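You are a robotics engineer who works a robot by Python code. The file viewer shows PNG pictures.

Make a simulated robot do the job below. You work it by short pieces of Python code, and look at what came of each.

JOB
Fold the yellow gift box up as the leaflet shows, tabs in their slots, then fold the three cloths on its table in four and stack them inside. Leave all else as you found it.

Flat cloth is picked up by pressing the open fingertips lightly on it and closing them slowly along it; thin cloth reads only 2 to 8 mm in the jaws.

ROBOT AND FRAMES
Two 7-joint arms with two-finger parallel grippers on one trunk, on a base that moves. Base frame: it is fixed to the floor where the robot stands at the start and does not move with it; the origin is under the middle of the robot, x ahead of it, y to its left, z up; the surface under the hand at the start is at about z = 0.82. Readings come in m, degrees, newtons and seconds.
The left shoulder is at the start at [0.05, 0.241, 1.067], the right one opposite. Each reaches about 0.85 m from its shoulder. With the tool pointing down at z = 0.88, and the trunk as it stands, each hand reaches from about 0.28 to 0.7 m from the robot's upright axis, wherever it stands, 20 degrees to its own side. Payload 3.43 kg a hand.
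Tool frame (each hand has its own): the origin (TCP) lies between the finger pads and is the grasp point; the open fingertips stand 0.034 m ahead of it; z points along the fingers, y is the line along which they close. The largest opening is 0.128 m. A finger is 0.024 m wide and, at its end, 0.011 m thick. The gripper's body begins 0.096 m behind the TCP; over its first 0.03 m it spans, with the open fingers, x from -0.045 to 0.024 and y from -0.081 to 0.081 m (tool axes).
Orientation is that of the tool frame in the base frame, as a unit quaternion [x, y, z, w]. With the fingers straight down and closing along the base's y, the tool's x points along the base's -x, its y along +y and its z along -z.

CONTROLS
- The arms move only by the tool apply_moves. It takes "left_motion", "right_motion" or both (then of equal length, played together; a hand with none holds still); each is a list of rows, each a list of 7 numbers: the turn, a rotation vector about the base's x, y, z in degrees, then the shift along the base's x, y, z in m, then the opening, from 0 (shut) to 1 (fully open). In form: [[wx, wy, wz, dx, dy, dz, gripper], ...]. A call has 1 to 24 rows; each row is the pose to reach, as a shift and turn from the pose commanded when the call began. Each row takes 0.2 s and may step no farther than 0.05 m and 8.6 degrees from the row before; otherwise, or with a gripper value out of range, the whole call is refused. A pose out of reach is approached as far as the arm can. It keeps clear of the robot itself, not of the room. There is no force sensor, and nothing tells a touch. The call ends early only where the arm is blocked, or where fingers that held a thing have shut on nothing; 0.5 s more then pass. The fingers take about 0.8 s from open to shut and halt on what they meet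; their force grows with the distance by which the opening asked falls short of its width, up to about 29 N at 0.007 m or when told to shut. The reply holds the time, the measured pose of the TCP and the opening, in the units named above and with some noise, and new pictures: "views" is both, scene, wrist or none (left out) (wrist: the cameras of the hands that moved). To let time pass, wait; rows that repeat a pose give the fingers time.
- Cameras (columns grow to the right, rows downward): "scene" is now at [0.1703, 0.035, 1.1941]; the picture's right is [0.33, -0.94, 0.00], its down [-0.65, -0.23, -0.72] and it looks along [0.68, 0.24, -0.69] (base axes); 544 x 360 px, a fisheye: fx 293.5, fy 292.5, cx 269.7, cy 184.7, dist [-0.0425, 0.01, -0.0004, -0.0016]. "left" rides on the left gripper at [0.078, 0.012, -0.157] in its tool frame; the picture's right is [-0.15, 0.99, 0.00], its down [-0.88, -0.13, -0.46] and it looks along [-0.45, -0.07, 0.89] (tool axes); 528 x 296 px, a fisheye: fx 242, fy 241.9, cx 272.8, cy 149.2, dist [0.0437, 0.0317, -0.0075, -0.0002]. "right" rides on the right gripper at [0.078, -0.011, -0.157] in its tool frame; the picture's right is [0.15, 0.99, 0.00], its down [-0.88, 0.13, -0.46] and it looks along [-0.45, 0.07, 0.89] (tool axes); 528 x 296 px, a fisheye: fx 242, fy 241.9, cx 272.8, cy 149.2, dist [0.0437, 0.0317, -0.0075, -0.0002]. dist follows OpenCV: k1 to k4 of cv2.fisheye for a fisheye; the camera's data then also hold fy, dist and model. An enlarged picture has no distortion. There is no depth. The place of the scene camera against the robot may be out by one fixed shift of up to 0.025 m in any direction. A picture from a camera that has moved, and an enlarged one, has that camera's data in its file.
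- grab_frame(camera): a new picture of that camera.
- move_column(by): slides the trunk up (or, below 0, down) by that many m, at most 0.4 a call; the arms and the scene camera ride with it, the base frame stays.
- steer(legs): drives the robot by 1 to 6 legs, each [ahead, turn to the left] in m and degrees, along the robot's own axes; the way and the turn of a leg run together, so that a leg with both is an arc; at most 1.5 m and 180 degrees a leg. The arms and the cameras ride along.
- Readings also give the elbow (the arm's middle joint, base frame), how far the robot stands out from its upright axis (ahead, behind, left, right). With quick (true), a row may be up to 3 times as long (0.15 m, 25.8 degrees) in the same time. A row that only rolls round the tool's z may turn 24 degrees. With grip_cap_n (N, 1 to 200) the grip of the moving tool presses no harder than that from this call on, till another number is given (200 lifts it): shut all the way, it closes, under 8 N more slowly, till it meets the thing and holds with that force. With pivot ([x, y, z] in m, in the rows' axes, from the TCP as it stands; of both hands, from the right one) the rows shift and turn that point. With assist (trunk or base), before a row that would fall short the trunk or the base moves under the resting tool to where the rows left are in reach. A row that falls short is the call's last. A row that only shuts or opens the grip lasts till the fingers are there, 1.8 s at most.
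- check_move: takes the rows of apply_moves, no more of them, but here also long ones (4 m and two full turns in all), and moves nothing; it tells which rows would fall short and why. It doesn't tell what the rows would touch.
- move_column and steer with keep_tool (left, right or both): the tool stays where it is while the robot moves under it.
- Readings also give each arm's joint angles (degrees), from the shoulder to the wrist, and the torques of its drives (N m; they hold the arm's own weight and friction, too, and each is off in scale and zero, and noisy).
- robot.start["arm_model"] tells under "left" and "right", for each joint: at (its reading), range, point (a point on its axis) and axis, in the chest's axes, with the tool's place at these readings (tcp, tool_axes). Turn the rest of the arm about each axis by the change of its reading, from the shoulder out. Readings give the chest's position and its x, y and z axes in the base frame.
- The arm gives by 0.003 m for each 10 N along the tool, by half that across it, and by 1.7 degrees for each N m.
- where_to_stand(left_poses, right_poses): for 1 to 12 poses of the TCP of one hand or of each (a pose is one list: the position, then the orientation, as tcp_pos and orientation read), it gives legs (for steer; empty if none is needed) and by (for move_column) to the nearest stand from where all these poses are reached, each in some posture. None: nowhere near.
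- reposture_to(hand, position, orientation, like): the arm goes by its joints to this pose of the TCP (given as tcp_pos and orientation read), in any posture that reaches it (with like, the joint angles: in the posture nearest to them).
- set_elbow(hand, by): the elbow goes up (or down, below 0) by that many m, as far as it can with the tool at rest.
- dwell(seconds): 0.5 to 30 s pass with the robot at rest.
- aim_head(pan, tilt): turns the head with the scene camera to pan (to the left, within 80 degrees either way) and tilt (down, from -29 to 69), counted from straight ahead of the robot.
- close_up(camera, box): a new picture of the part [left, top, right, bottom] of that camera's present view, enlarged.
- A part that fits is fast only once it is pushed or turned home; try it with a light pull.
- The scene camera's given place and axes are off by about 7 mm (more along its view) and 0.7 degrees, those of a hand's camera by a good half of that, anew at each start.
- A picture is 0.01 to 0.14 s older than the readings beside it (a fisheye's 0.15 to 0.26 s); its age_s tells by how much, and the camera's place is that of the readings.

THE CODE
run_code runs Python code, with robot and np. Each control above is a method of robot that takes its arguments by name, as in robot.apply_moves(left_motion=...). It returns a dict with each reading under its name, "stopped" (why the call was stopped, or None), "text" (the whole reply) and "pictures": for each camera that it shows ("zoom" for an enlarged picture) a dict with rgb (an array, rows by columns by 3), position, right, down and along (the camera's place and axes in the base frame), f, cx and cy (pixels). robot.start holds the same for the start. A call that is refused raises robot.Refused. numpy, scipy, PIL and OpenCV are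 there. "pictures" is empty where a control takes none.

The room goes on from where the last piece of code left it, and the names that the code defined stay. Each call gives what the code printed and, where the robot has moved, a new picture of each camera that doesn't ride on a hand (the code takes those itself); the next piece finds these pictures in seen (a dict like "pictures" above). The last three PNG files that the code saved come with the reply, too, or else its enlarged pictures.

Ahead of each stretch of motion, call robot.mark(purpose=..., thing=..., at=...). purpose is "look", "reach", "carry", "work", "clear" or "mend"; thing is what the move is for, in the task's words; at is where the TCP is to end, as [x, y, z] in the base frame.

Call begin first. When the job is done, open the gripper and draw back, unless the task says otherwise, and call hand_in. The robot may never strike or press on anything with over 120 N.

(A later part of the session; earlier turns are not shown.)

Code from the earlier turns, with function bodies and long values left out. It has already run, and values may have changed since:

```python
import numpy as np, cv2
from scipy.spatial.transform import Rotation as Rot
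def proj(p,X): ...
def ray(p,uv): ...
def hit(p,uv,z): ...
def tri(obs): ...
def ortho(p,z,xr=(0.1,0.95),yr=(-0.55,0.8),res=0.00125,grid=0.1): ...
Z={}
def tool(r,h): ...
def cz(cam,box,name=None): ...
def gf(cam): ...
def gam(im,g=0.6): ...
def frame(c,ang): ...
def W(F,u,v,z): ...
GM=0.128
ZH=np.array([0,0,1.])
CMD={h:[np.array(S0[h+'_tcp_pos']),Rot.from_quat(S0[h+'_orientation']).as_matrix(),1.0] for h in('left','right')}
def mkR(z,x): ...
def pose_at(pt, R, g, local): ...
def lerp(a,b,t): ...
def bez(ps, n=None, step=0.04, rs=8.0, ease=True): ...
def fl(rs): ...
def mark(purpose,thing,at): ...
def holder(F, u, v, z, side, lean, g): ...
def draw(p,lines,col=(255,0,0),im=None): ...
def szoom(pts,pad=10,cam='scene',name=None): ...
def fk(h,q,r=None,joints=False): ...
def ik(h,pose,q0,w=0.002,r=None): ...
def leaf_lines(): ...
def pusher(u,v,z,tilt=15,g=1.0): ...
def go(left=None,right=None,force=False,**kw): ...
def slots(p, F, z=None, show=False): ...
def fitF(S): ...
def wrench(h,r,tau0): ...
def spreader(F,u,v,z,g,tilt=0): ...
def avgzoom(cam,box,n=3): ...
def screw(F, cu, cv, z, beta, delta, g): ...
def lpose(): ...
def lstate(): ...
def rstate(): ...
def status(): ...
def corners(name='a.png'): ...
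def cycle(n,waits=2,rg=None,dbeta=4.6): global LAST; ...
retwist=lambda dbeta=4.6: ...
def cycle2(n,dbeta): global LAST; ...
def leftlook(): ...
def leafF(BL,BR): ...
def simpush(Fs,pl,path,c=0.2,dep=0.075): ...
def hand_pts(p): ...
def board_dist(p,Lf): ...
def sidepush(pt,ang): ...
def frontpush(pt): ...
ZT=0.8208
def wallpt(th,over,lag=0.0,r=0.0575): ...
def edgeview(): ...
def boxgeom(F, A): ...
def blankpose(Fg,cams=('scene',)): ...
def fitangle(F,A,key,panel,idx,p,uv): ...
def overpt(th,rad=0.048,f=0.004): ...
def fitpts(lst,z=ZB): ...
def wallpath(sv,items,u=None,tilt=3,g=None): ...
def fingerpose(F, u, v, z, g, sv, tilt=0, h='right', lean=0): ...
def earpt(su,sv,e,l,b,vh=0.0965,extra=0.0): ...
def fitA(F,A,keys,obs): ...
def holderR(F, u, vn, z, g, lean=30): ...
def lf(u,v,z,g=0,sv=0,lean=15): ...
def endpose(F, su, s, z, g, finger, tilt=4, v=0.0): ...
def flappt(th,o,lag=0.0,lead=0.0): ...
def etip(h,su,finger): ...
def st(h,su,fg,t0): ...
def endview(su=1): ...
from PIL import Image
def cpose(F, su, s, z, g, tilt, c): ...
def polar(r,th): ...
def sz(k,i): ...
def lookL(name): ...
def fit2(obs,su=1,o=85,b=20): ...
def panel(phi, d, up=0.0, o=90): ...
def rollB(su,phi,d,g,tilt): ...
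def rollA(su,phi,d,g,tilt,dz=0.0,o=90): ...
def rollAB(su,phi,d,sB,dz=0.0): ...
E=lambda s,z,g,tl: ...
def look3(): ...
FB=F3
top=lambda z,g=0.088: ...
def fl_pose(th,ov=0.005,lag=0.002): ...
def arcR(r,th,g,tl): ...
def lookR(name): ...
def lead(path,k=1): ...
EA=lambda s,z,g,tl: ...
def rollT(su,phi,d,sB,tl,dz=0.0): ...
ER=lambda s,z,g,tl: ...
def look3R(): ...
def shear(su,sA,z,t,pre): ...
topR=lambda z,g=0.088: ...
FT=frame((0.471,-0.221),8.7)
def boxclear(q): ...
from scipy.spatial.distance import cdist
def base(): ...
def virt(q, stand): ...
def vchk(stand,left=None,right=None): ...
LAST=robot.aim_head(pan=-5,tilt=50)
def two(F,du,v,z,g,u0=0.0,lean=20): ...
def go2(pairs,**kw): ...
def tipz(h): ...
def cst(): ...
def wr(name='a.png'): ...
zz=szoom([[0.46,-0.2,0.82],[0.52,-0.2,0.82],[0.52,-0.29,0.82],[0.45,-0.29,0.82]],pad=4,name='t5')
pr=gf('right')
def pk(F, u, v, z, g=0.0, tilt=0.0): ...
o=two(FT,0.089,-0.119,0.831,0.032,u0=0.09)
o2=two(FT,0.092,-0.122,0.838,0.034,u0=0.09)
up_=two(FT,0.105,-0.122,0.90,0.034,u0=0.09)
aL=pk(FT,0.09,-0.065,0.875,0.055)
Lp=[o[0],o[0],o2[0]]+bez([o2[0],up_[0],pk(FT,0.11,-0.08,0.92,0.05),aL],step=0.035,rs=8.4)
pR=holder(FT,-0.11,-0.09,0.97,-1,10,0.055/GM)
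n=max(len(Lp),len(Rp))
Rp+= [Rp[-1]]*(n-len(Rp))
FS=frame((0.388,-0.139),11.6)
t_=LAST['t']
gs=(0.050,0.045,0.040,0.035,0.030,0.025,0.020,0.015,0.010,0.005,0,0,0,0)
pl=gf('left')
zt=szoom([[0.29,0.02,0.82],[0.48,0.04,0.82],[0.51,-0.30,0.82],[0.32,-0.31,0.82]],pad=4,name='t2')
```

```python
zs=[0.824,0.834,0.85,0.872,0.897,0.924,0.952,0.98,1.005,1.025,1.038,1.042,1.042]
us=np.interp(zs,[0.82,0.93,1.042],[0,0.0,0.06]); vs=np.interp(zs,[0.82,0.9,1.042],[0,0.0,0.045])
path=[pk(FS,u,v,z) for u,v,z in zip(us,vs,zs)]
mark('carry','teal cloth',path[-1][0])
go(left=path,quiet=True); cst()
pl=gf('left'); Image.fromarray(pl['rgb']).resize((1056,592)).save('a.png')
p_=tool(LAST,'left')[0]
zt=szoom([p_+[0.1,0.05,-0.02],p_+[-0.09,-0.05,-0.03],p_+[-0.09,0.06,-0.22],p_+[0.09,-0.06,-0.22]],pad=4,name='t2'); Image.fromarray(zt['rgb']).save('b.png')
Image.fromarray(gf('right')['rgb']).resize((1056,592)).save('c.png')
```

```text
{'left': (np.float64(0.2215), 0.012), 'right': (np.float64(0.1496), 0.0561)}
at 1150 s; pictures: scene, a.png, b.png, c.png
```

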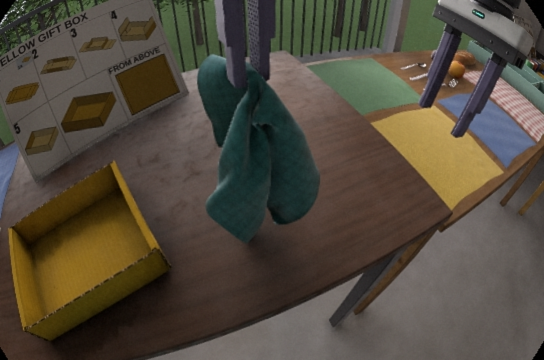

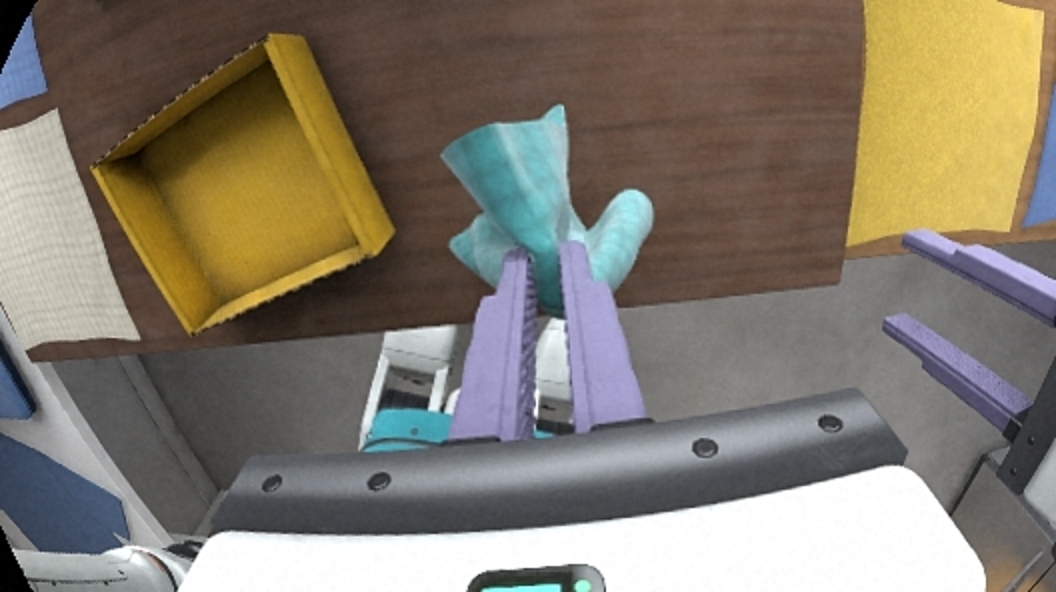

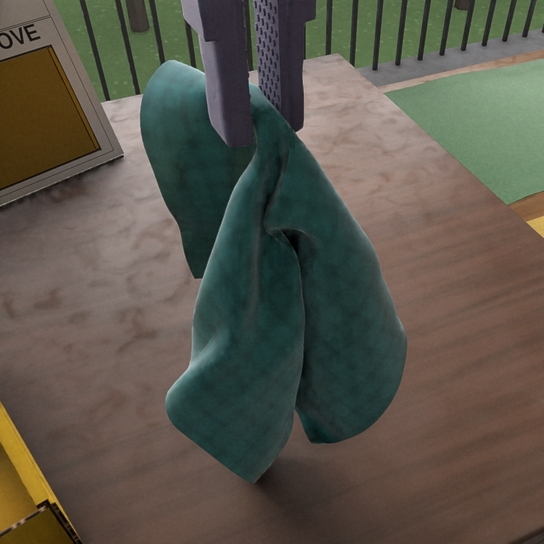

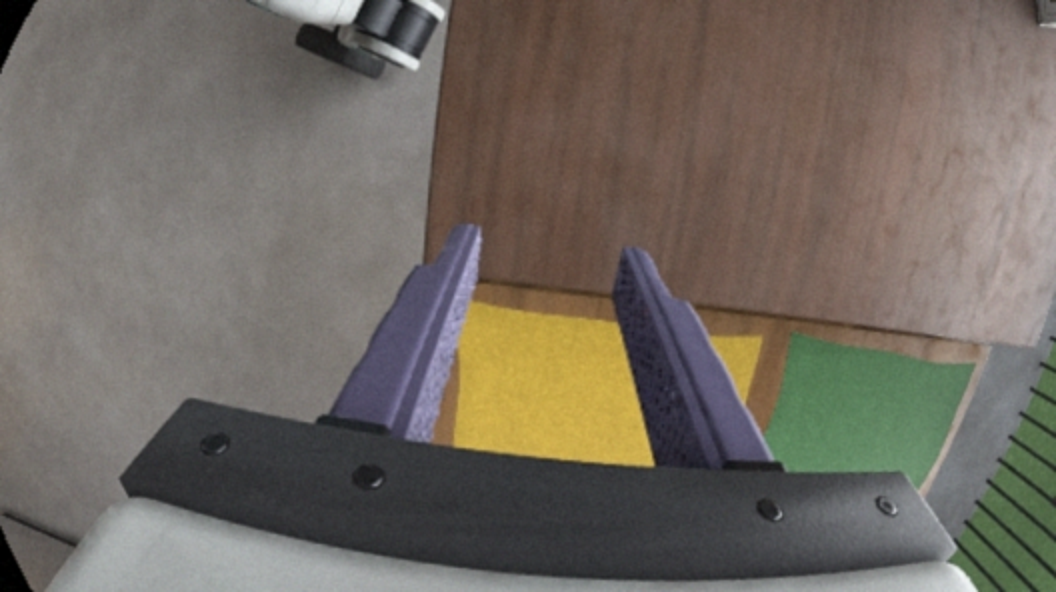

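```python
p_=tool(LAST,'left')[0]; print(p_)
for uv in((258,483),(167,400),(330,443),(405,360),(195,277),(143,110),(170,62),(280,232)):
    d=ray(Z['t2'],uv); o=Z['t2']['position']
    print(uv,[ (hit(Z['t2'],uv,z)-p_)[:2].round(3).tolist() for z in(0.82,0.87,0.92,0.97,1.02)])
zz=cz('left',[205,40,345,170],'t7'); Image.fromarray(zz['rgb']).save('a.png')
zt=szoom([p_+[0.0,0.04,-0.12],p_+[-0.02,-0.05,-0.12],p_+[-0.05,0.04,-0.23],p_+[0.0,-0.06,-0.23]],pad=4,name='t8'); Image.fromarray(gam(zt['rgb']) if callable(gam) else zt['rgb']).save('b.png')
```

```text
[ 0.4195 -0.0713  1.0763]
(258, 483) [[-0.05, 0.018], [-0.077, 0.02], [-0.104, 0.023], [-0.132, 0.026], [-0.159, 0.029]]
(167, 400) [[0.033, 0.068], [-0.006, 0.064], [-0.044, 0.059], [-0.083, 0.055], [-0.122, 0.051]]
(330, 443) [[-0.033, -0.037], [-0.062, -0.027], [-0.092, -0.016], [-0.122, -0.006], [-0.151, 0.004]]
(405, 360) [[0.024, -0.114], [-0.014, -0.093], [-0.051, -0.072], [-0.089, -0.051], [-0.126, -0.03]]
(195, 277) [[0.159, 0.029], [0.103, 0.03], [0.047, 0.031], [-0.009, 0.032], [-0.066, 0.034]]
(143, 110) [[0.462, 0.046], [0.364, 0.045], [0.266, 0.043], [0.167, 0.042], [0.069, 0.041]]
(170, 62) [[0.578, 0.0], [0.464, 0.005], [0.349, 0.011], [0.235, 0.016], [0.121, 0.021]]
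(280, 232) [[0.2, -0.057], [0.138, -0.044], [0.076, -0.031], [0.014, -0.018], [-0.048, -0.005]]
at 1150 s; pictures: a.png, b.png
```

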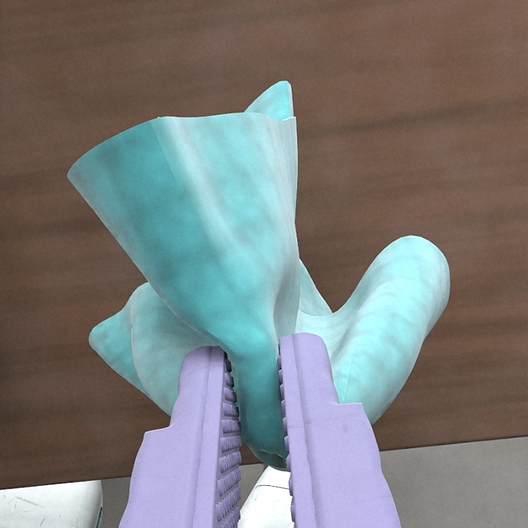

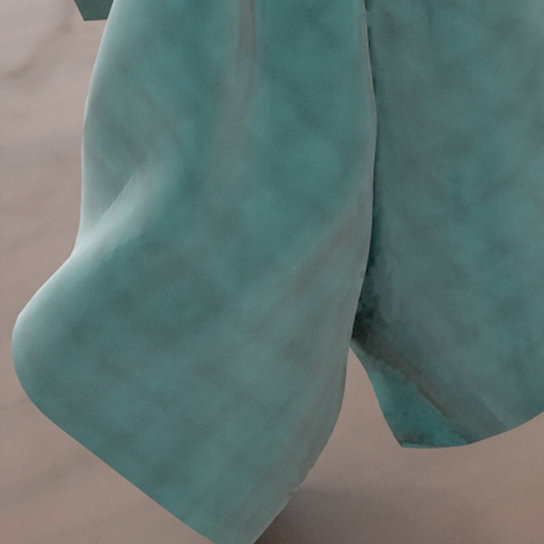

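```python
S={'a':(258,483),'b':(167,400),'c':(312,443),'d':(405,360),'e':(195,277),'f':(143,110),'g':(170,62)}
Lc={'1':(90,338),'2':(288,82),'3':(68,175),'4':(430,243),'5':(160,118),'6':(296,118),'7':(140,288)}
for k,a in S.items():
    for j,b in Lc.items():
        X,res=tri([(Z['t2'],a),(Z['t7'],b)])
        if res[0]<0.004 and X[2]>0.81: print(k,j,(X-p_+[0,0,0.034]).round(3),round(res[0],4))
```

```text
b 1 [-0.041  0.063 -0.126] 0.0032
e 5 [ 0.046  0.034 -0.121] 0.0032
e 7 [-0.003  0.036 -0.077] 0.0037
f 1 [0.011 0.041 0.007] 0.0004
f 3 [ 0.045  0.044 -0.009] 0.0037
g 5 [0.061 0.024 0.004] 0.0008
g 7 [0.028 0.026 0.019] 0.0014
at 1150 s; pictures: none, as the robot has not moved
```

```python
q=holder(FT,-0.03,-0.05,0.95,-1,52,0.055/GM)
mark('mend','teal cloth',q[0])
go(right=bez([CMD['right'],q])+[q])
pr=gf('right'); Z['t9']=pr; Image.fromarray(pr['rgb']).resize((1056,592)).save('a.png')
```

```text
t 1151.7
right tcp [ 0.4289 -0.2772  0.9805] err mm [-0.1  0.2  0.1] deg 0.17 gap 0.0561 q [99.6, 52.6, -94.6, 76.7, -33.1, 88.8, -83.6]
at 1152 s; pictures: scene, a.png
```

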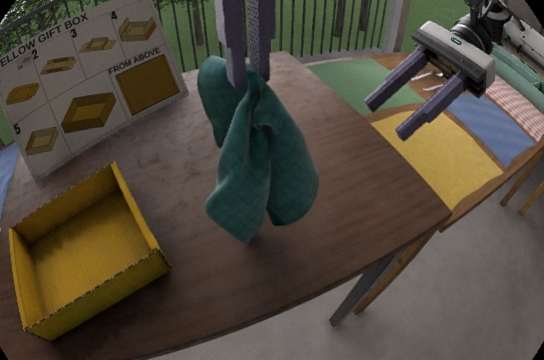

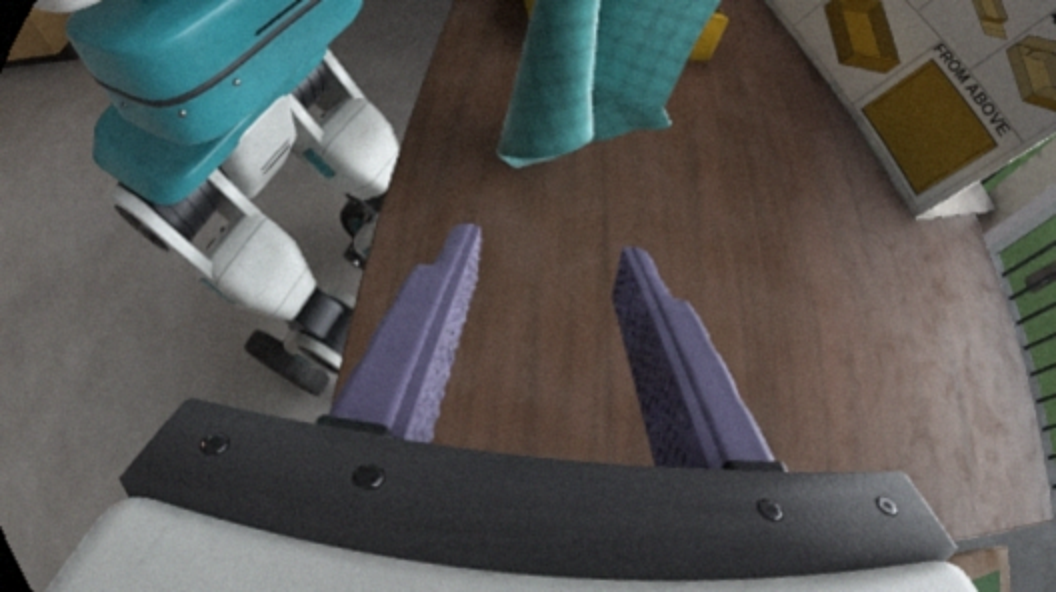

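```python
zz=cz('right',[240,0,365,100],'t10'); Image.fromarray(zz['rgb']).save('a.png')
for k,a in S.items():
    for j,b in {'1':(499/2,154/2),'2':(518/2,167/2),'3':(592/2,140/2),'4':(671/2,125/2)}.items():
        X,res=tri([(Z['t2'],a),(Z['t9'],b)])
        if res[0]<0.006 and X[2]>0.81: print(k,j,(X-p_+[0,0,0.034]).round(3),round(res[0],4))
for k,a in Lc.items():
    for j,b in {'1':(499/2,154/2),'2':(518/2,167/2),'3':(592/2,140/2),'4':(671/2,125/2)}.items():
        X,res=tri([(Z['t7'],a),(Z['t9'],b)])
        if res[0]<0.006 and X[2]>0.81: print('L',k,j,(X-p_+[0,0,0.034]).round(3),round(res[0],4))
```

```text
c 2 [-0.039 -0.024 -0.211] 0.0026
d 1 [-0.041 -0.08  -0.139] 0.0023
d 2 [-0.031 -0.082 -0.147] 0.0013
L 2 4 [ 0.061 -0.008 -0.141] 0.0016
L 4 3 [ 0.009 -0.066 -0.122] 0.0017
at 1152 s; pictures: a.png
```

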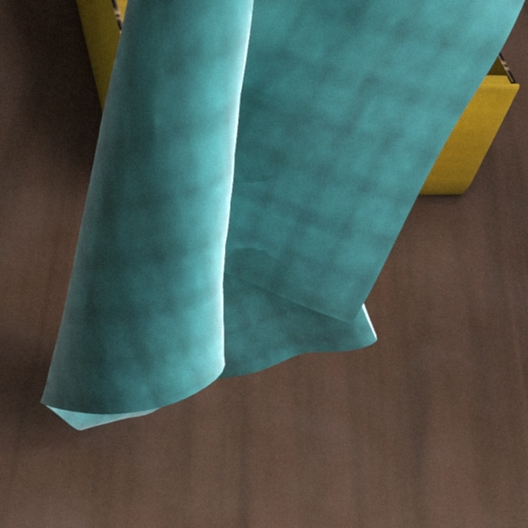

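```python
im=Z['t10']['rgb'].copy()
for k,col in(('a',(255,0,0)),('c',(255,255,0)),('b',(255,0,255))):
    for z in np.arange(0.82,0.97,0.02):
        uv=proj(Z['t10'],hit(Z['t2'],S[k],z)); cv2.circle(im,(int(uv[0]),int(uv[1])),3,col,-1); cv2.putText(im,'%.2f'%z,(int(uv[0])+5,int(uv[1])),0,0.35,col,1)
Image.fromarray(im).save('a.png')
im=gf('left'); rgb=cv2.resize(im['rgb'],None,fx=2,fy=2)
for k,col in(('a',(255,0,0)),('c',(255,255,0)),('b',(255,0,255))):
    for z in np.arange(0.82,0.97,0.02):
        uv=2*proj(im,hit(Z['t2'],S[k],z)); cv2.circle(rgb,(int(uv[0]),int(uv[1])),2,col,-1)
Image.fromarray(rgb[80:460,380:720]).resize((680,760)).save('b.png')
zt=szoom([[0.36,-0.02,0.82],[0.40,-0.10,0.82],[0.33,-0.08,0.82]],pad=12,name='t8'); Image.fromarray(gam(zt['rgb'])).save('c.png')
```

```text
at 1152 s; pictures: a.png, b.png, c.png
```

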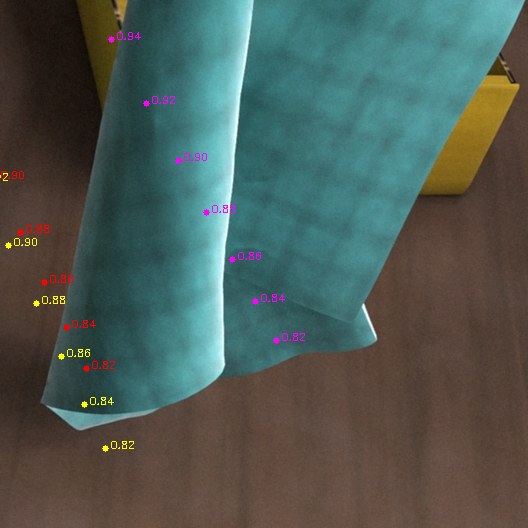

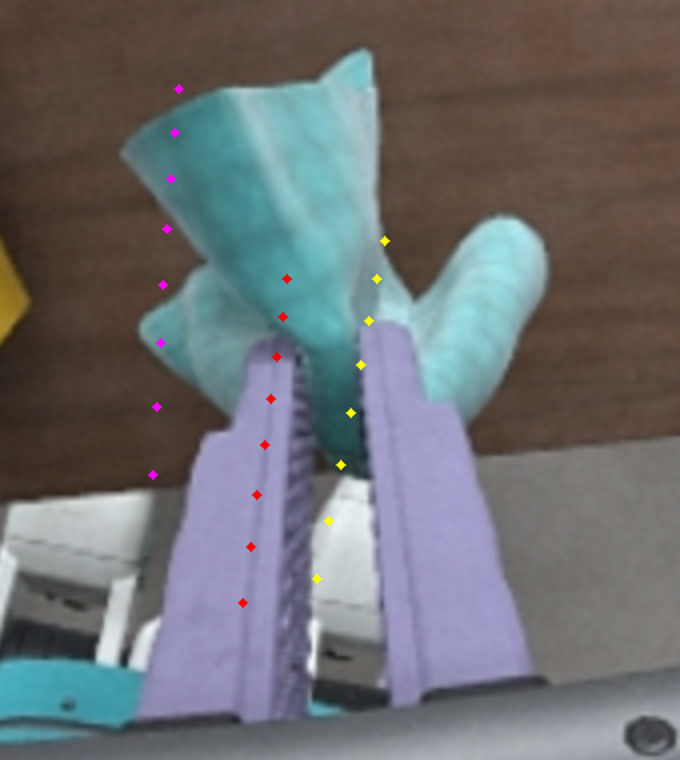

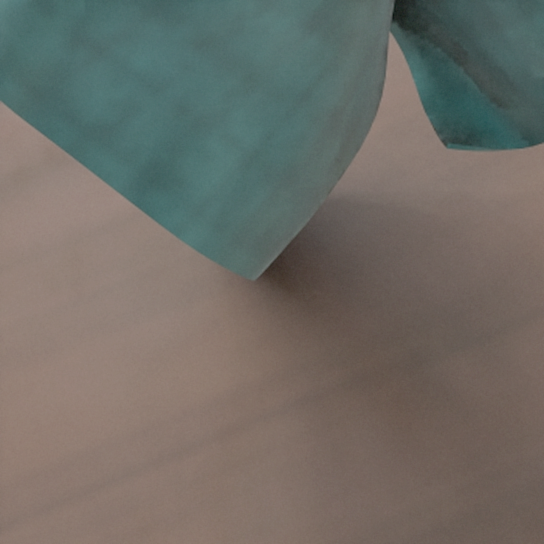

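```python
F0_=frame((0,0),0)
def side(pt,sd,lean,g,ang=0.0):
    # hand leaning toward sd*u of a frame turned by ang, jaws along v, camera up/inward; pt = middle of the fingertips
    F=frame((0,0),ang); a=np.radians(lean); R=mkR(-np.cos(a)*ZH-sd*np.sin(a)*F['u'],-sd*F['u']*np.cos(a)+np.sin(a)*ZH)
    return pose_at(pt,R,g/GM,[0,0,0.034])
cpt=np.array([0.3805,-0.0953,0.831+0.06])
qR=side(cpt+[0.005,-0.06,0.018],-1,75,0.055)
qL=[CMD['left'][0]+ZH*0.06,CMD['left'][1],0.0]
print(hand_pts(qR)[:,2].min())
Rp=bez([CMD['right'],side(cpt+[0.02,-0.11,0.03],-1,68,0.055),qR],6); Lp=bez([CMD['left'],qL],len(Rp))
mark('mend','teal cloth',qR[0])
go(left=Lp+[qL]*2,right=Rp+[qR]*2)
pr=gf('right'); Z['t9']=pr; Image.fromarray(pr['rgb']).resize((1056,592)).save('a.png')
zt=szoom([cpt+[0,0.09,0.0],cpt+[0.0,-0.08,-0.01],cpt+[0,0.08,0.09],cpt+[0.02,-0.07,0.09]],pad=6,name='t2'); Image.fromarray(gam(zt['rgb'])).save('b.png')
```

```text
0.8974088900845313
t 1153.5
left tcp [ 0.4192 -0.0712  1.136 ] err mm [-0.8 -0.  -0. ] deg 0.23 gap 0.012 q [132.1, 5.5, -95.3, 64.4, -50.8, 106.5, 84.7]
right tcp [ 0.3852 -0.188   0.9176] err mm [-0.3  0.1 -0.2] deg 0.42 gap 0.0561 q [80.7, 62.1, -94.3, 99.5, -17.1, 60.3, -94.7]
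at 1154 s; pictures: scene, a.png, b.png
```

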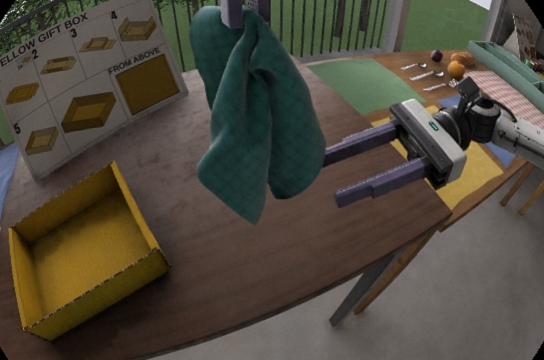

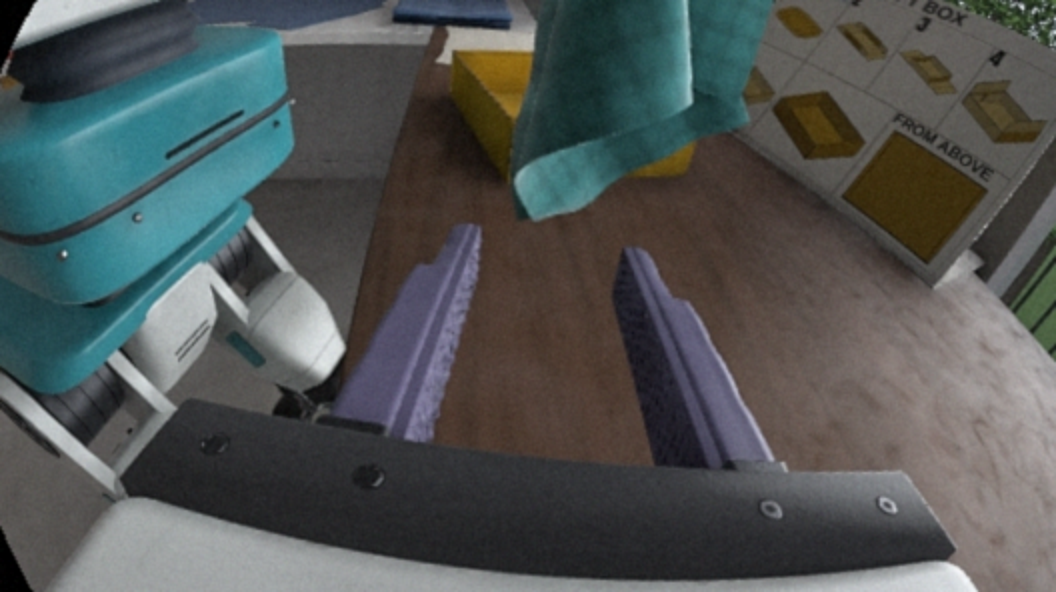

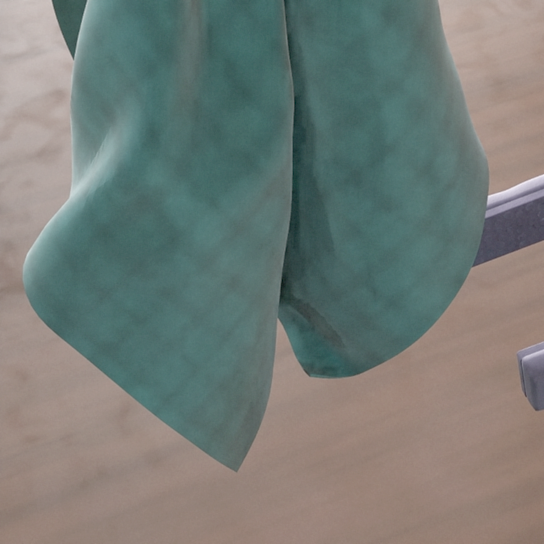

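```python
zz=cz('right',[240,30,360,125],'t10'); Image.fromarray(zz['rgb']).save('a.png')
```

```text
at 1154 s; pictures: a.png
```

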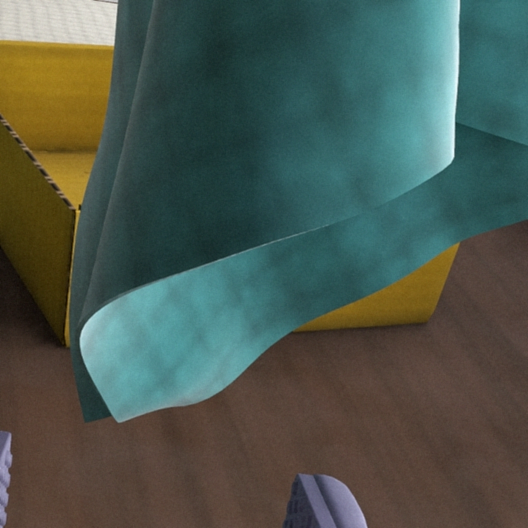

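```python
for a,b in(((309,376),(120,422)),((237,472),(84,421))):
    X,res=tri([(Z['t2'],a),(Z['t10'],b)]); print(X.round(4),np.round(res,4))
def epi(pA,uvA,pB,curve):
    # point of the polyline 'curve' in picture pB that best matches uvA
    best=None; c=np.array(curve,float)
    for i in range(len(c)-1):
        for t in np.linspace(0,1,15):
            X,res=tri([(pA,uvA),(pB,c[i]*(1-t)+c[i+1]*t)])
            if best is None or res[0]<best[1]: best=(X,res[0])
    return best[0].round(4),round(best[1],4)
cv_=[(309,376),(350,377),(400,352),(445,312),(472,265),(488,205),(487,165)]
for uv in((98,385),(81,335),(110,300),(180,272),(300,235),(450,162)): print(uv,epi(Z['t10'],uv,Z['t2'],cv_))
```

```text
[ 0.3816 -0.0968  0.8914] [0.0019 0.0019]
[ 0.3688 -0.065   0.8673] [0.0018 0.0018]
(98, 385) (array([ 0.3731, -0.1015,  0.903 ]), np.float64(0.0))
(81, 335) (array([ 0.3686, -0.1382,  0.9354]), np.float64(0.0))
(110, 300) (array([ 0.3734, -0.1459,  0.9473]), np.float64(0.0001))
(180, 272) (array([ 0.3849, -0.1539,  0.9583]), np.float64(0.0001))
(300, 235) (array([ 0.4003, -0.1573,  0.9661]), np.float64(0.0039))
(450, 162) (array([ 0.4112, -0.1594,  0.9727]), np.float64(0.0162))
at 1154 s; pictures: none, as the robot has not moved
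```

```python
g1=side([0.386,-0.0845,0.903],-1,75,0.05)
Rp=bez([CMD['right'],side([0.386,-0.12,0.902],-1,75,0.052),g1],4)
Rp+=[side([x,-0.0845,0.903],-1,75,g) for x,g in((0.385,0.036),(0.383,0.022),(0.381,0.008),(0.3795,0),(0.3785,0),(0.378,0),(0.378,0))]
mark('mend','corner of the teal cloth',Rp[-1][0])
go(right=Rp); cst()
zz=cz('right',[210,70,350,190],'t10'); Image.fromarray(zz['rgb']).save('a.png')
zt=szoom([cpt+[0,0.09,0.0],cpt+[0.0,-0.08,-0.01],cpt+[0,0.08,0.09],cpt+[0.02,-0.07,0.09]],pad=6,name='t2'); Image.fromarray(gam(zt['rgb'])).save('b.png')
```

```text
t 1156.4
right tcp [ 0.3781 -0.1169  0.912 ] err mm [0.1 0.4 0.2] deg 0.14 gap 0.0023 q [79.2, 56.5, -93.9, 106.6, -20.3, 48.0, -90.9]
{'left': (np.float64(0.2811), 0.012), 'right': (np.float64(0.0708), 0.0023)}
at 1157 s; pictures: scene, a.png, b.png
```

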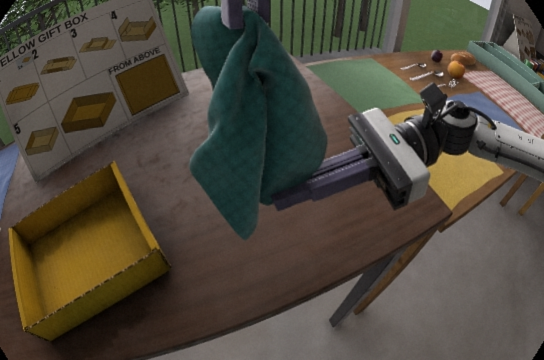

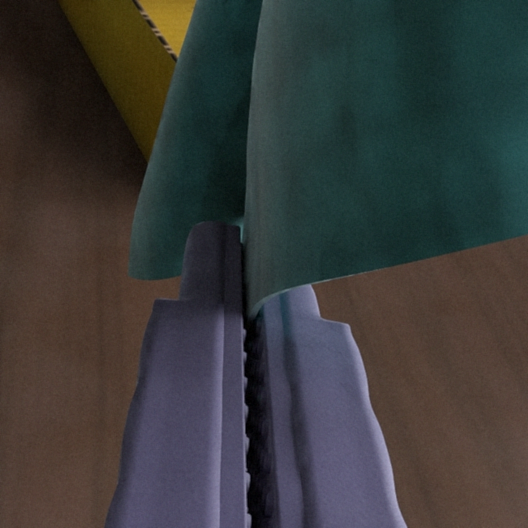

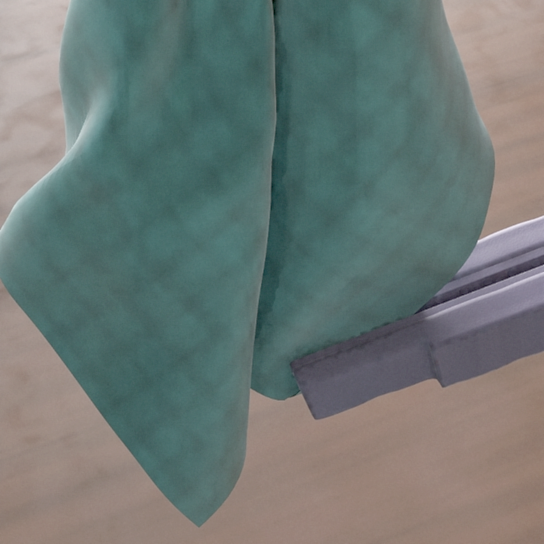

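```python
def tipp(q): return q[0]+0.034*q[1][:,2]
Lend=pose_at([0.50,-0.16,0.885],CMD['left'][1],0.0,[0,0,0.034])
Lc1=pose_at([0.43,-0.08,1.02],CMD['left'][1],0.0,[0,0,0.034]); Lc2=pose_at([0.49,-0.15,0.97],CMD['left'][1],0.0,[0,0,0.034])
Rend=side([0.37,-0.315,0.86],-1,30,0,ang=0)
Rc1=side([0.375,-0.17,0.90],-1,68,0); Rc2=side([0.372,-0.28,0.885],-1,45,0)
n=14
def bezt(ps,n):
    def ev(t):
        q=ps
        while len(q)>1: q=[lerp(q[i],q[i+1],t) for i in range(len(q)-1)]
        return q[0]
    w=np.ones(n); w[0]=0.5; w[-1]=0.5; s=np.cumsum(w)/w.sum(); return [ev(t) for t in s]
Lp=bezt([CMD['left'],Lc1,Lc2,Lend],n); Rp=bezt([CMD['right'],Rc1,Rc2,Rend],n)
print([(np.linalg.norm(tipp(a)-tipp(b)).round(3),cdist(hand_pts(a),hand_pts(b)).min().round(3)) for a,b in zip(Lp,Rp)])
mark('mend','teal cloth',Rend[0])
go(left=Lp+[Lp[-1]],right=Rp+[Rp[-1]]); cst()
wr()
zt=szoom([[0.29,0.04,0.82],[0.58,0.04,0.82],[0.58,-0.30,0.82],[0.32,-0.34,0.82]],pad=4,name='t2'); Image.fromarray(zt['rgb']).save('b.png')
```

```text
[(np.float64(0.196), np.float64(0.155)), (np.float64(0.184), np.float64(0.161)), (np.float64(0.175), np.float64(0.154)), (np.float64(0.17), np.float64(0.144)), (np.float64(0.168), np.float64(0.132)), (np.float64(0.168), np.float64(0.122)), (np.float64(0.171), np.float64(0.113)), (np.float64(0.175), np.float64(0.106)), (np.float64(0.18), np.float64(0.101)), (np.float64(0.185), np.float64(0.098)), (np.float64(0.191), np.float64(0.097)), (np.float64(0.196), np.float64(0.099)), (np.float64(0.201), np.float64(0.094)), (np.float64(0.204), np.float64(0.092))]
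t 1160.8
left tcp [ 0.4992 -0.1605  0.9191] err mm [-0.8 -0.5  0.1] deg 0.16 gap 0.012 q [108.5, -9.2, -106.3, 50.7, -63.8, 87.3, 78.5]
right tcp [ 0.3697 -0.3322  0.8894] err mm [-0.3 -0.2 -0. ] deg 0.16 gap 0.0023 q [104.1, 68.0, -103.1, 101.3, -56.7, 78.2, -70.9]
{'left': (np.float64(0.0643), 0.012), 'right': (np.float64(0.0332), 0.0023)}
at 1161 s; pictures: scene, a.png, b.png
```

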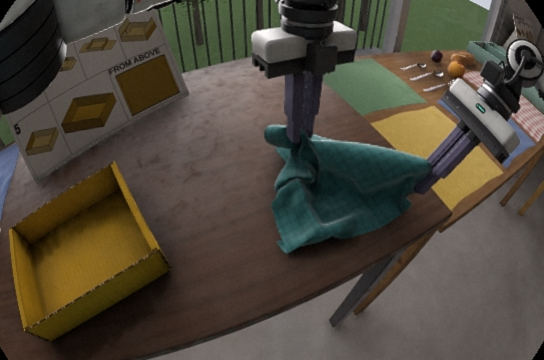

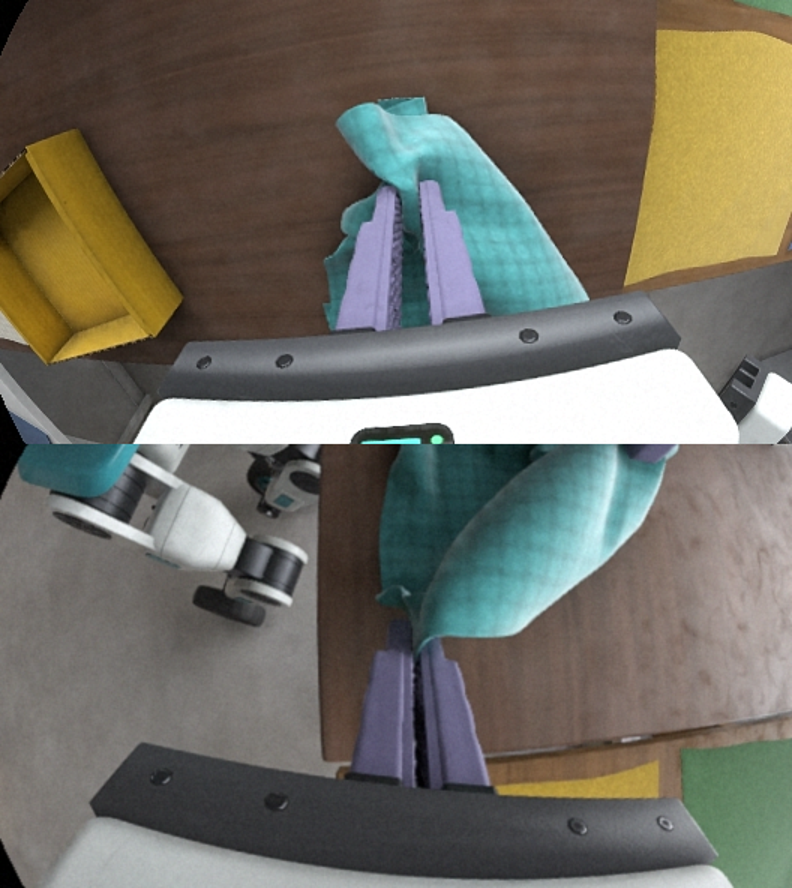

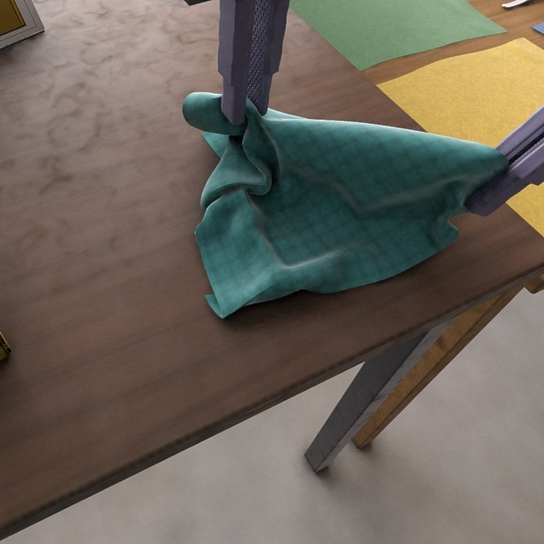

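```python
for uv in((222,318),(205,295),(195,232),(300,290),(360,290),(460,235)): print(uv,hit(Z['t2'],uv,0.824).round(4))
apt=hit(Z['t2'],(240,290),0.824)+[0.003,0.004,0]; print(apt)
FA=frame(apt[:2],0)
c=CMD['left']
l1=[c[0]-ZH*0.015,c[1],0.03/GM]; l2=[c[0]-ZH*0.012,c[1],0.04/GM]
aL=holder(FA,0,0,0.875,1,20,0.045/GM)
Lp=[l1,l2]+bez([l2,[c[0]+ZH*0.05,c[1],0.045/GM],holder(FA,-0.01,0.04,0.93,1,12,0.045/GM),aL],step=0.035,rs=8.4)
print([(round(hand_pts(a)[:,2].min(),3),cdist(hand_pts(a),hand_pts(CMD['right'])).min().round(3)) for a in Lp])
mark('mend','corner of the teal cloth',aL[0])
go(left=Lp+[aL]); cst()
pl=gf('left'); Z['t6']=pl
zz=cz('left',[200,40,370,200],'t7'); Image.fromarray(zz['rgb']).save('a.png')
Image.fromarray(ortho(zz,0.823,(0.29,0.43),(-0.17,-0.02),0.00025,0.02)).save('b.png')
```

```text
(222, 318) [ 0.3395 -0.1001  0.824 ]
(205, 295) [ 0.362  -0.0928  0.824 ]
(195, 232) [ 0.4239 -0.1011  0.824 ]
(300, 290) [ 0.3467 -0.1677  0.824 ]
(360, 290) [ 0.3343 -0.2141  0.824 ]
(460, 235) [ 0.3612 -0.323   0.824 ]
[ 0.36210029 -0.11718     0.824     ]
[(np.float64(0.87), np.float64(0.092)), (np.float64(0.873), np.float64(0.092)), (np.float64(0.89), np.float64(0.089)), (np.float64(0.902), np.float64(0.088)), (np.float64(0.909), np.float64(0.09)), (np.float64(0.912), np.float64(0.101)), (np.float64(0.915), np.float64(0.096)), (np.float64(0.916), np.float64(0.096)), (np.float64(0.916), np.float64(0.103)), (np.float64(0.915), np.float64(0.115)), (np.float64(0.913), np.float64(0.111)), (np.float64(0.911), np.float64(0.109)), (np.float64(0.906), np.float64(0.114)), (np.float64(0.9), np.float64(0.127)), (np.float64(0.886), np.float64(0.136)), (np.float64(0.875), np.float64(0.144))]
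t 1164.9
left tcp [ 0.3615 -0.1171  0.9113] err mm [-0.6 -0.3  0.2] deg 0.15 gap 0.0442 q [105.1, 20.1, -93.5, 110.0, -79.5, 67.0, 10.1]
{'left': (np.float64(0.0544), 0.0442), 'right': (np.float64(0.0333), 0.0023)}
at 1165 s; pictures: scene, a.png, b.png
```

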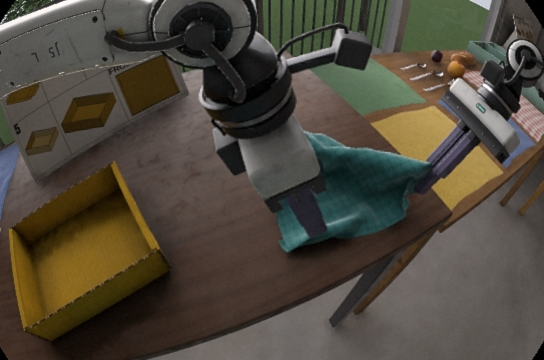

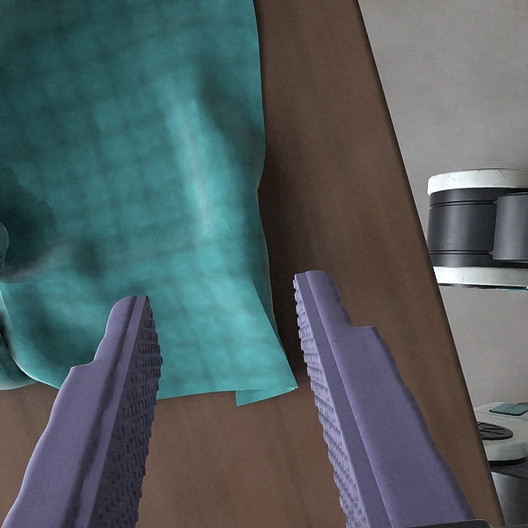

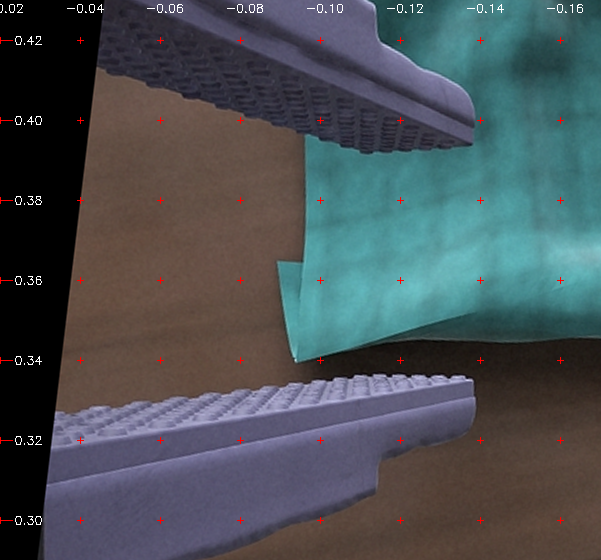

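```python
FA=frame((0.354,-0.103),0)
Lp=bez([CMD['left'],holder(FA,0,0,0.845,1,20,0.042/GM),holder(FA,0,0,0.826,1,20,0.042/GM)],4)+[holder(FA,0,0,ZT-0.002,1,20,0.042/GM)]
Lp+=[holder(FA,0,0.0006*(i+1),ZT-0.002+0.0001*i,1,20,g/GM) for i,g in enumerate((0.042,0.036,0.030,0.024,0.018,0.012,0.006,0,0,0,0))]
mark('mend','corner of the teal cloth',Lp[-1][0])
t_=LAST['t']; go(left=Lp,quiet=True); cst(); print(LAST['t']-t_)
zz=cz('left',[200,40,370,200],'t7'); Image.fromarray(zz['rgb']).save('a.png')
```

```text
{'left': (np.float64(0.0005), 0.0122), 'right': (np.float64(0.0335), 0.0023)}
6.099999999999909
at 1171 s; pictures: scene, a.png
```

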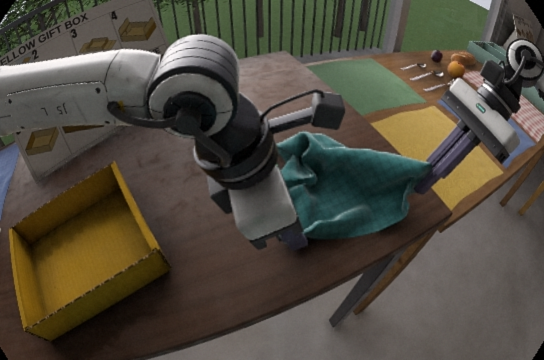

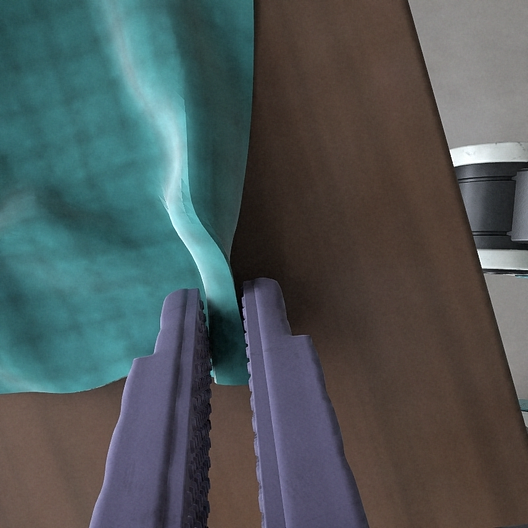

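```python
def hold2(F,u,v,z,sd,lean,tilt,g):
    # as holder, but also tilted about the line of the hands: tilt>0 leans the hand toward -v
    q=holder(F,u,v,z,sd,lean,g/GM); Rt=Rot.from_rotvec(-np.radians(tilt)*F['u']).as_matrix(); c=W(F,u,v,z)
    return [c+Rt@(q[0]-c),Rt@q[1],q[2]]
q=hold2(F0_,0,0,0,1,0,30,0); print(q[0].round(3))
for ln in(22,26,30):
    a,b=two(F0_,0.06,0,0.82,0.055,lean=ln); print(ln,cdist(hand_pts(a),hand_pts(b)).min().round(3), (hand_pts(a)[:,1]).min().round(3))
for hd in(-10.4,5):
  for be in(35,45,55):
    F2=frame((0.46,-0.17),be)
    seq=[(0.90,0),(0.82,0),(0.9,0),(1.0,0)]
    Ls=[hold2(F2,0.06,0,z,1,28,t,0.055) for z,t in seq]; Rs=[hold2(F2,-0.06,0,z,-1,28,t,0.055) for z,t in seq]
    print(hd,be,vchk((0,0,hd),Ls,Rs).replace('\n',' | ')[:260])
for hd in(15,25):
    seq=[(0,1.04,15),(0.06,0.96,15),(-0.06,0.835,15)]
    Ls=[hold2(FB,0.06,v,z,1,28,t,0.0) for v,z,t in seq]; Rs=[hold2(FB,-0.06,v,z,-1,28,t,0.0) for v,z,t in seq]
    print('box',hd,vchk((0,0,hd),Ls,Rs).replace('\n',' | ')[:260])
```

```text
[-0.017  0.     0.029]
22 0.033 0.017
26 0.062 0.031
30 0.078 0.039
-10.4 35 every row is in reach
-10.4 45 every row is in reach
-10.4 55 right hand would fall short: row 4 (row 4: joint 3, 6 at its end (1 is at the shoulder); short by 0.063 m and 0.0 degrees; the last pose is in reach with the trunk moved by 0.1 m; with assist the robot looks for a place from which the rows are in reach)
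5 35 every row is in reach
5 45 every row is in reach
5 55 every row is in reach
box 15 every row is in reach
box 25 every row is in reach
at 1171 s; pictures: scene
```

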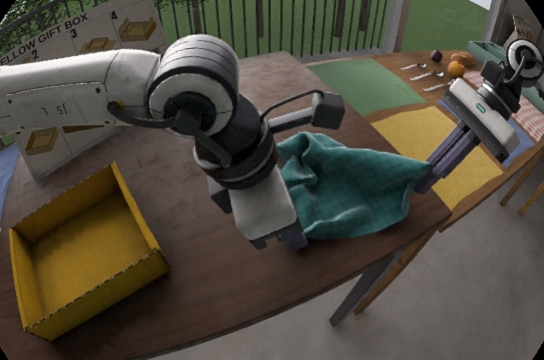

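```python
for hd in(-10.4,5,12):
  for be in(55,65,80):
    F2=frame((0.45,-0.15),be)
    seq=[(0.90,0),(0.82,0),(0.9,0),(0.97,0)]
    Ls=[hold2(F2,0.06,0,z,1,28,t,0.055) for z,t in seq]; Rs=[hold2(F2,-0.06,0,z,-1,28,t,0.055) for z,t in seq]
    print(hd,be,vchk((0,0,hd),Ls,Rs).replace('\n',' | ')[:200])
for be in(45,55,65):
    F1=frame((0.46,-0.16),be-90)
    seq=[(-0.07,1.0,10),(-0.07,1.12,10),(0.0,1.04,15),(0.075,0.96,25),(0,0.89,25),(-0.06,0.835,25)]
    Ls=[hold2(F1,0.134,v,z,1,8,t,0.0) for v,z,t in seq]; Rs=[hold2(F1,-0.134,v,z,-1,12,t*0.7,0.0) for v,z,t in seq]
    print('fold1',be,vchk(base(),Ls,Rs).replace('\n',' | ')[:330])
```

```text
-10.4 55 every row is in reach
-10.4 65 right hand would fall short: row 4 (row 4: joint 3, 6 at its end (1 is at the shoulder); short by 0.059 m and 0.0 degrees; the last pose is in reach with the trunk moved by 0.1 m; with assist the robo
-10.4 80 left hand would fall short: row 3, 4 (row 3: the arm would meet the other arm; short by 0.01 m and 0.0 degrees; another posture of the arm reaches the last pose; with assist the robot looks for a plac
5 55 every row is in reach
5 65 every row is in reach
5 80 every row is in reach
12 55 every row is in reach
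12 65 every row is in reach
12 80 left hand would fall short: row 1, 2, 3, 4 (row 1: the arm would meet the robot's body; short by 0.018 m and 5.0 degrees; no clear posture reaches the last pose from here; it does with the tool turned
fold1 45 every row is in reach
fold1 55 every row is in reach
fold1 65 every row is in reach
at 1171 s; pictures: scene
```

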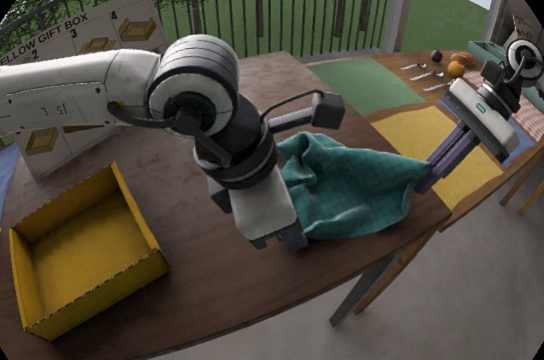

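```python
F1=frame((0.47,-0.16),-40)
def pair(F,du,v,z,tl,g=0.0,lL=8,lR=12,dL=(0,0,0),dR=(0,0,0)):
    return hold2(F,du+dL[0],v+dL[1],z+dL[2],1,lL,tl,g),hold2(F,-du+dR[0],v+dR[1],z+dR[2],-1,lR,tl*0.7,g)
top=pair(F1,0.130,-0.04,1.135,8)
m1=pair(frame((0.385,-0.205),-3),0.118,0,0.93,0,lL=18,lR=25); m2=pair(frame((0.43,-0.165),-25),0.134,0,1.09,5,lL=12,lR=16)
n=18
Lp=bezt([CMD['left'],m1[0],m2[0],top[0]],n); Rp=bezt([CMD['right'],m1[1],m2[1],top[1]],n)
def inner(q): return q[0]+q[1]@np.array([0.012,0,0.025])
print([(np.linalg.norm(inner(a)-inner(b)).round(3)) for a,b in zip(Lp,Rp)])
mark('mend','teal cloth',top[0][0])
go(left=Lp+[Lp[-1]]*3,right=Rp+[Rp[-1]]*3); cst()
wr()
zt=szoom([W(F1,0.16,-0.04,1.13),W(F1,-0.16,-0.04,1.13),W(F1,0.16,-0.04,0.83),W(F1,-0.16,-0.04,0.83)],pad=4,name='t2'); Image.fromarray(gam(zt['rgb'])).save('b.png')
```

```text
[np.float64(0.191), np.float64(0.192), np.float64(0.192), np.float64(0.193), np.float64(0.195), np.float64(0.196), np.float64(0.198), np.float64(0.2), np.float64(0.202), np.float64(0.204), np.float64(0.206), np.float64(0.208), np.float64(0.211), np.float64(0.212), np.float64(0.214), np.float64(0.215), np.float64(0.216), np.float64(0.216)]
t 1175.3
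left tcp [ 0.5145 -0.0369  1.1702] err mm [-0.1  0.1  0.2] deg 0.07 gap 0.0117 q [122.9, 8.0, -80.7, 45.4, -67.8, 111.9, -72.6]
right tcp [ 0.3561 -0.2279  1.1702] err mm [-0.   0.2 -0.4] deg 0.27 gap 0.0023 q [141.7, 39.2, -95.0, 93.1, -52.1, 102.0, -1.2]
{'left': (np.float64(0.3144), 0.0117), 'right': (np.float64(0.3138), 0.0023)}
at 1176 s; pictures: scene, a.png, b.png
```

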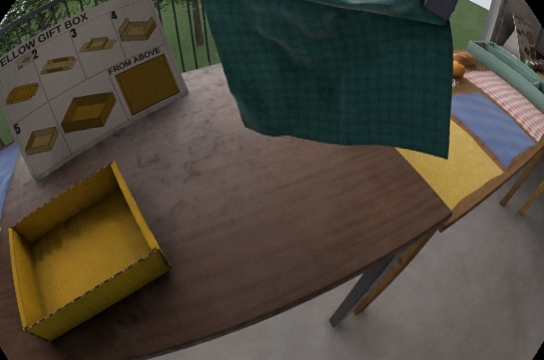

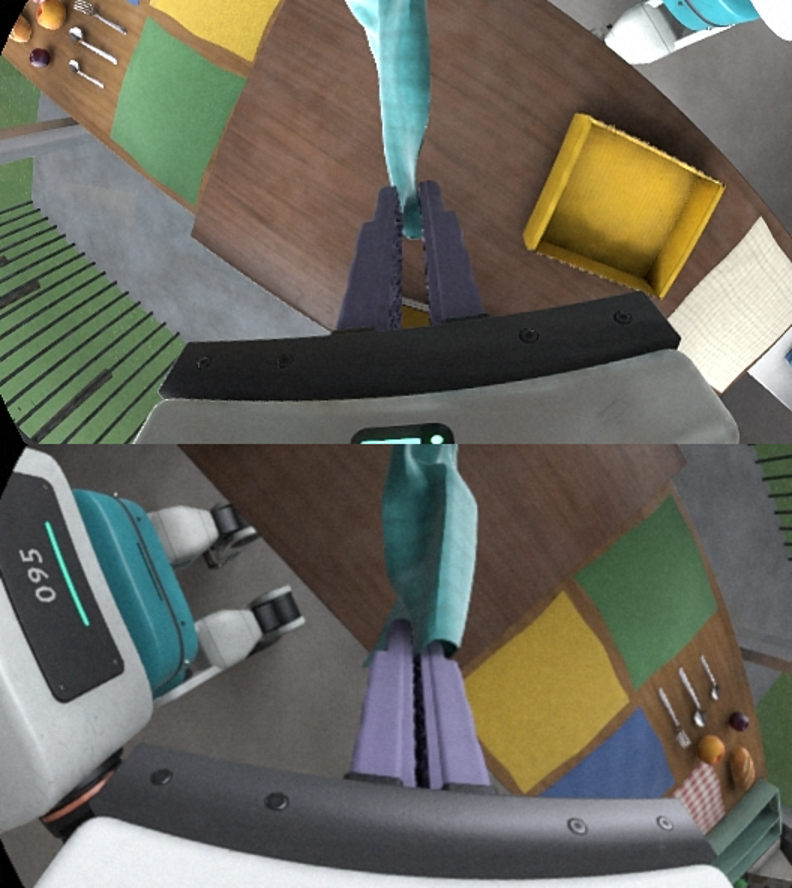

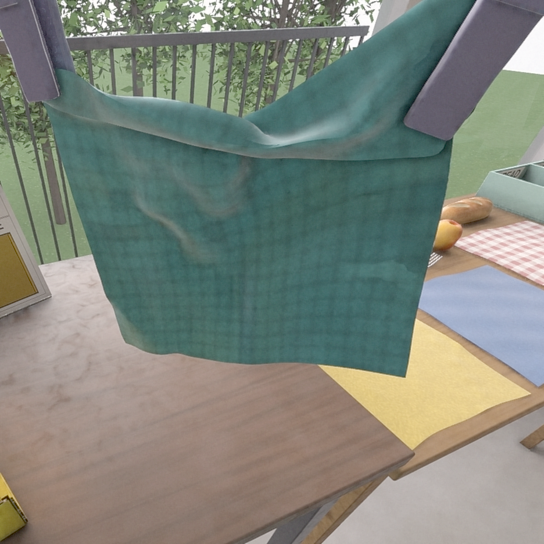

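```python
def orthoV(p,F,v,ur=(-0.2,0.2),zr=(0.8,1.22),res=0.0006,grid=0.05):
    us=np.arange(ur[1],ur[0],-res); zs=np.arange(zr[1],zr[0],-res)
    Zz,U=np.meshgrid(zs,us,indexing='ij')
    X=F['c']+U[...,None]*F['u']+v*F['v']+Zz[...,None]*ZH
    uv=proj(p,X).astype(np.float32); im=cv2.remap(p['rgb'],uv[...,0],uv[...,1],cv2.INTER_CUBIC).copy()
    for gz in np.arange(np.ceil(zr[0]/grid)*grid,zr[1],grid):
        r_=int(round((zr[1]-gz)/res)); cv2.putText(im,'%.2f'%gz,(2,r_+4),0,0.4,(255,255,255),1)
        for gu in np.arange(np.ceil(ur[0]/grid)*grid,ur[1],grid):
            c_=int(round((ur[1]-gu)/res)); cv2.drawMarker(im,(c_,r_),(255,0,0),cv2.MARKER_CROSS,7,1)
    for gu in np.arange(np.ceil(ur[0]/grid)*grid,ur[1],grid):
        c_=int(round((ur[1]-gu)/res)); cv2.putText(im,'%.2f'%gu,(c_-15,12),0,0.4,(255,255,255),1)
    return im
Image.fromarray(gam(orthoV(Z['t2'],F1,-0.04))).save('a.png')
zz=cz('right',[220,20,350,170],'t10'); Image.fromarray(zz['rgb']).save('b.png')
zz=cz('left',[220,60,330,180],'t7'); Image.fromarray(zz['rgb']).save('c.png')
```

```text
at 1176 s; pictures: a.png, b.png, c.png
```

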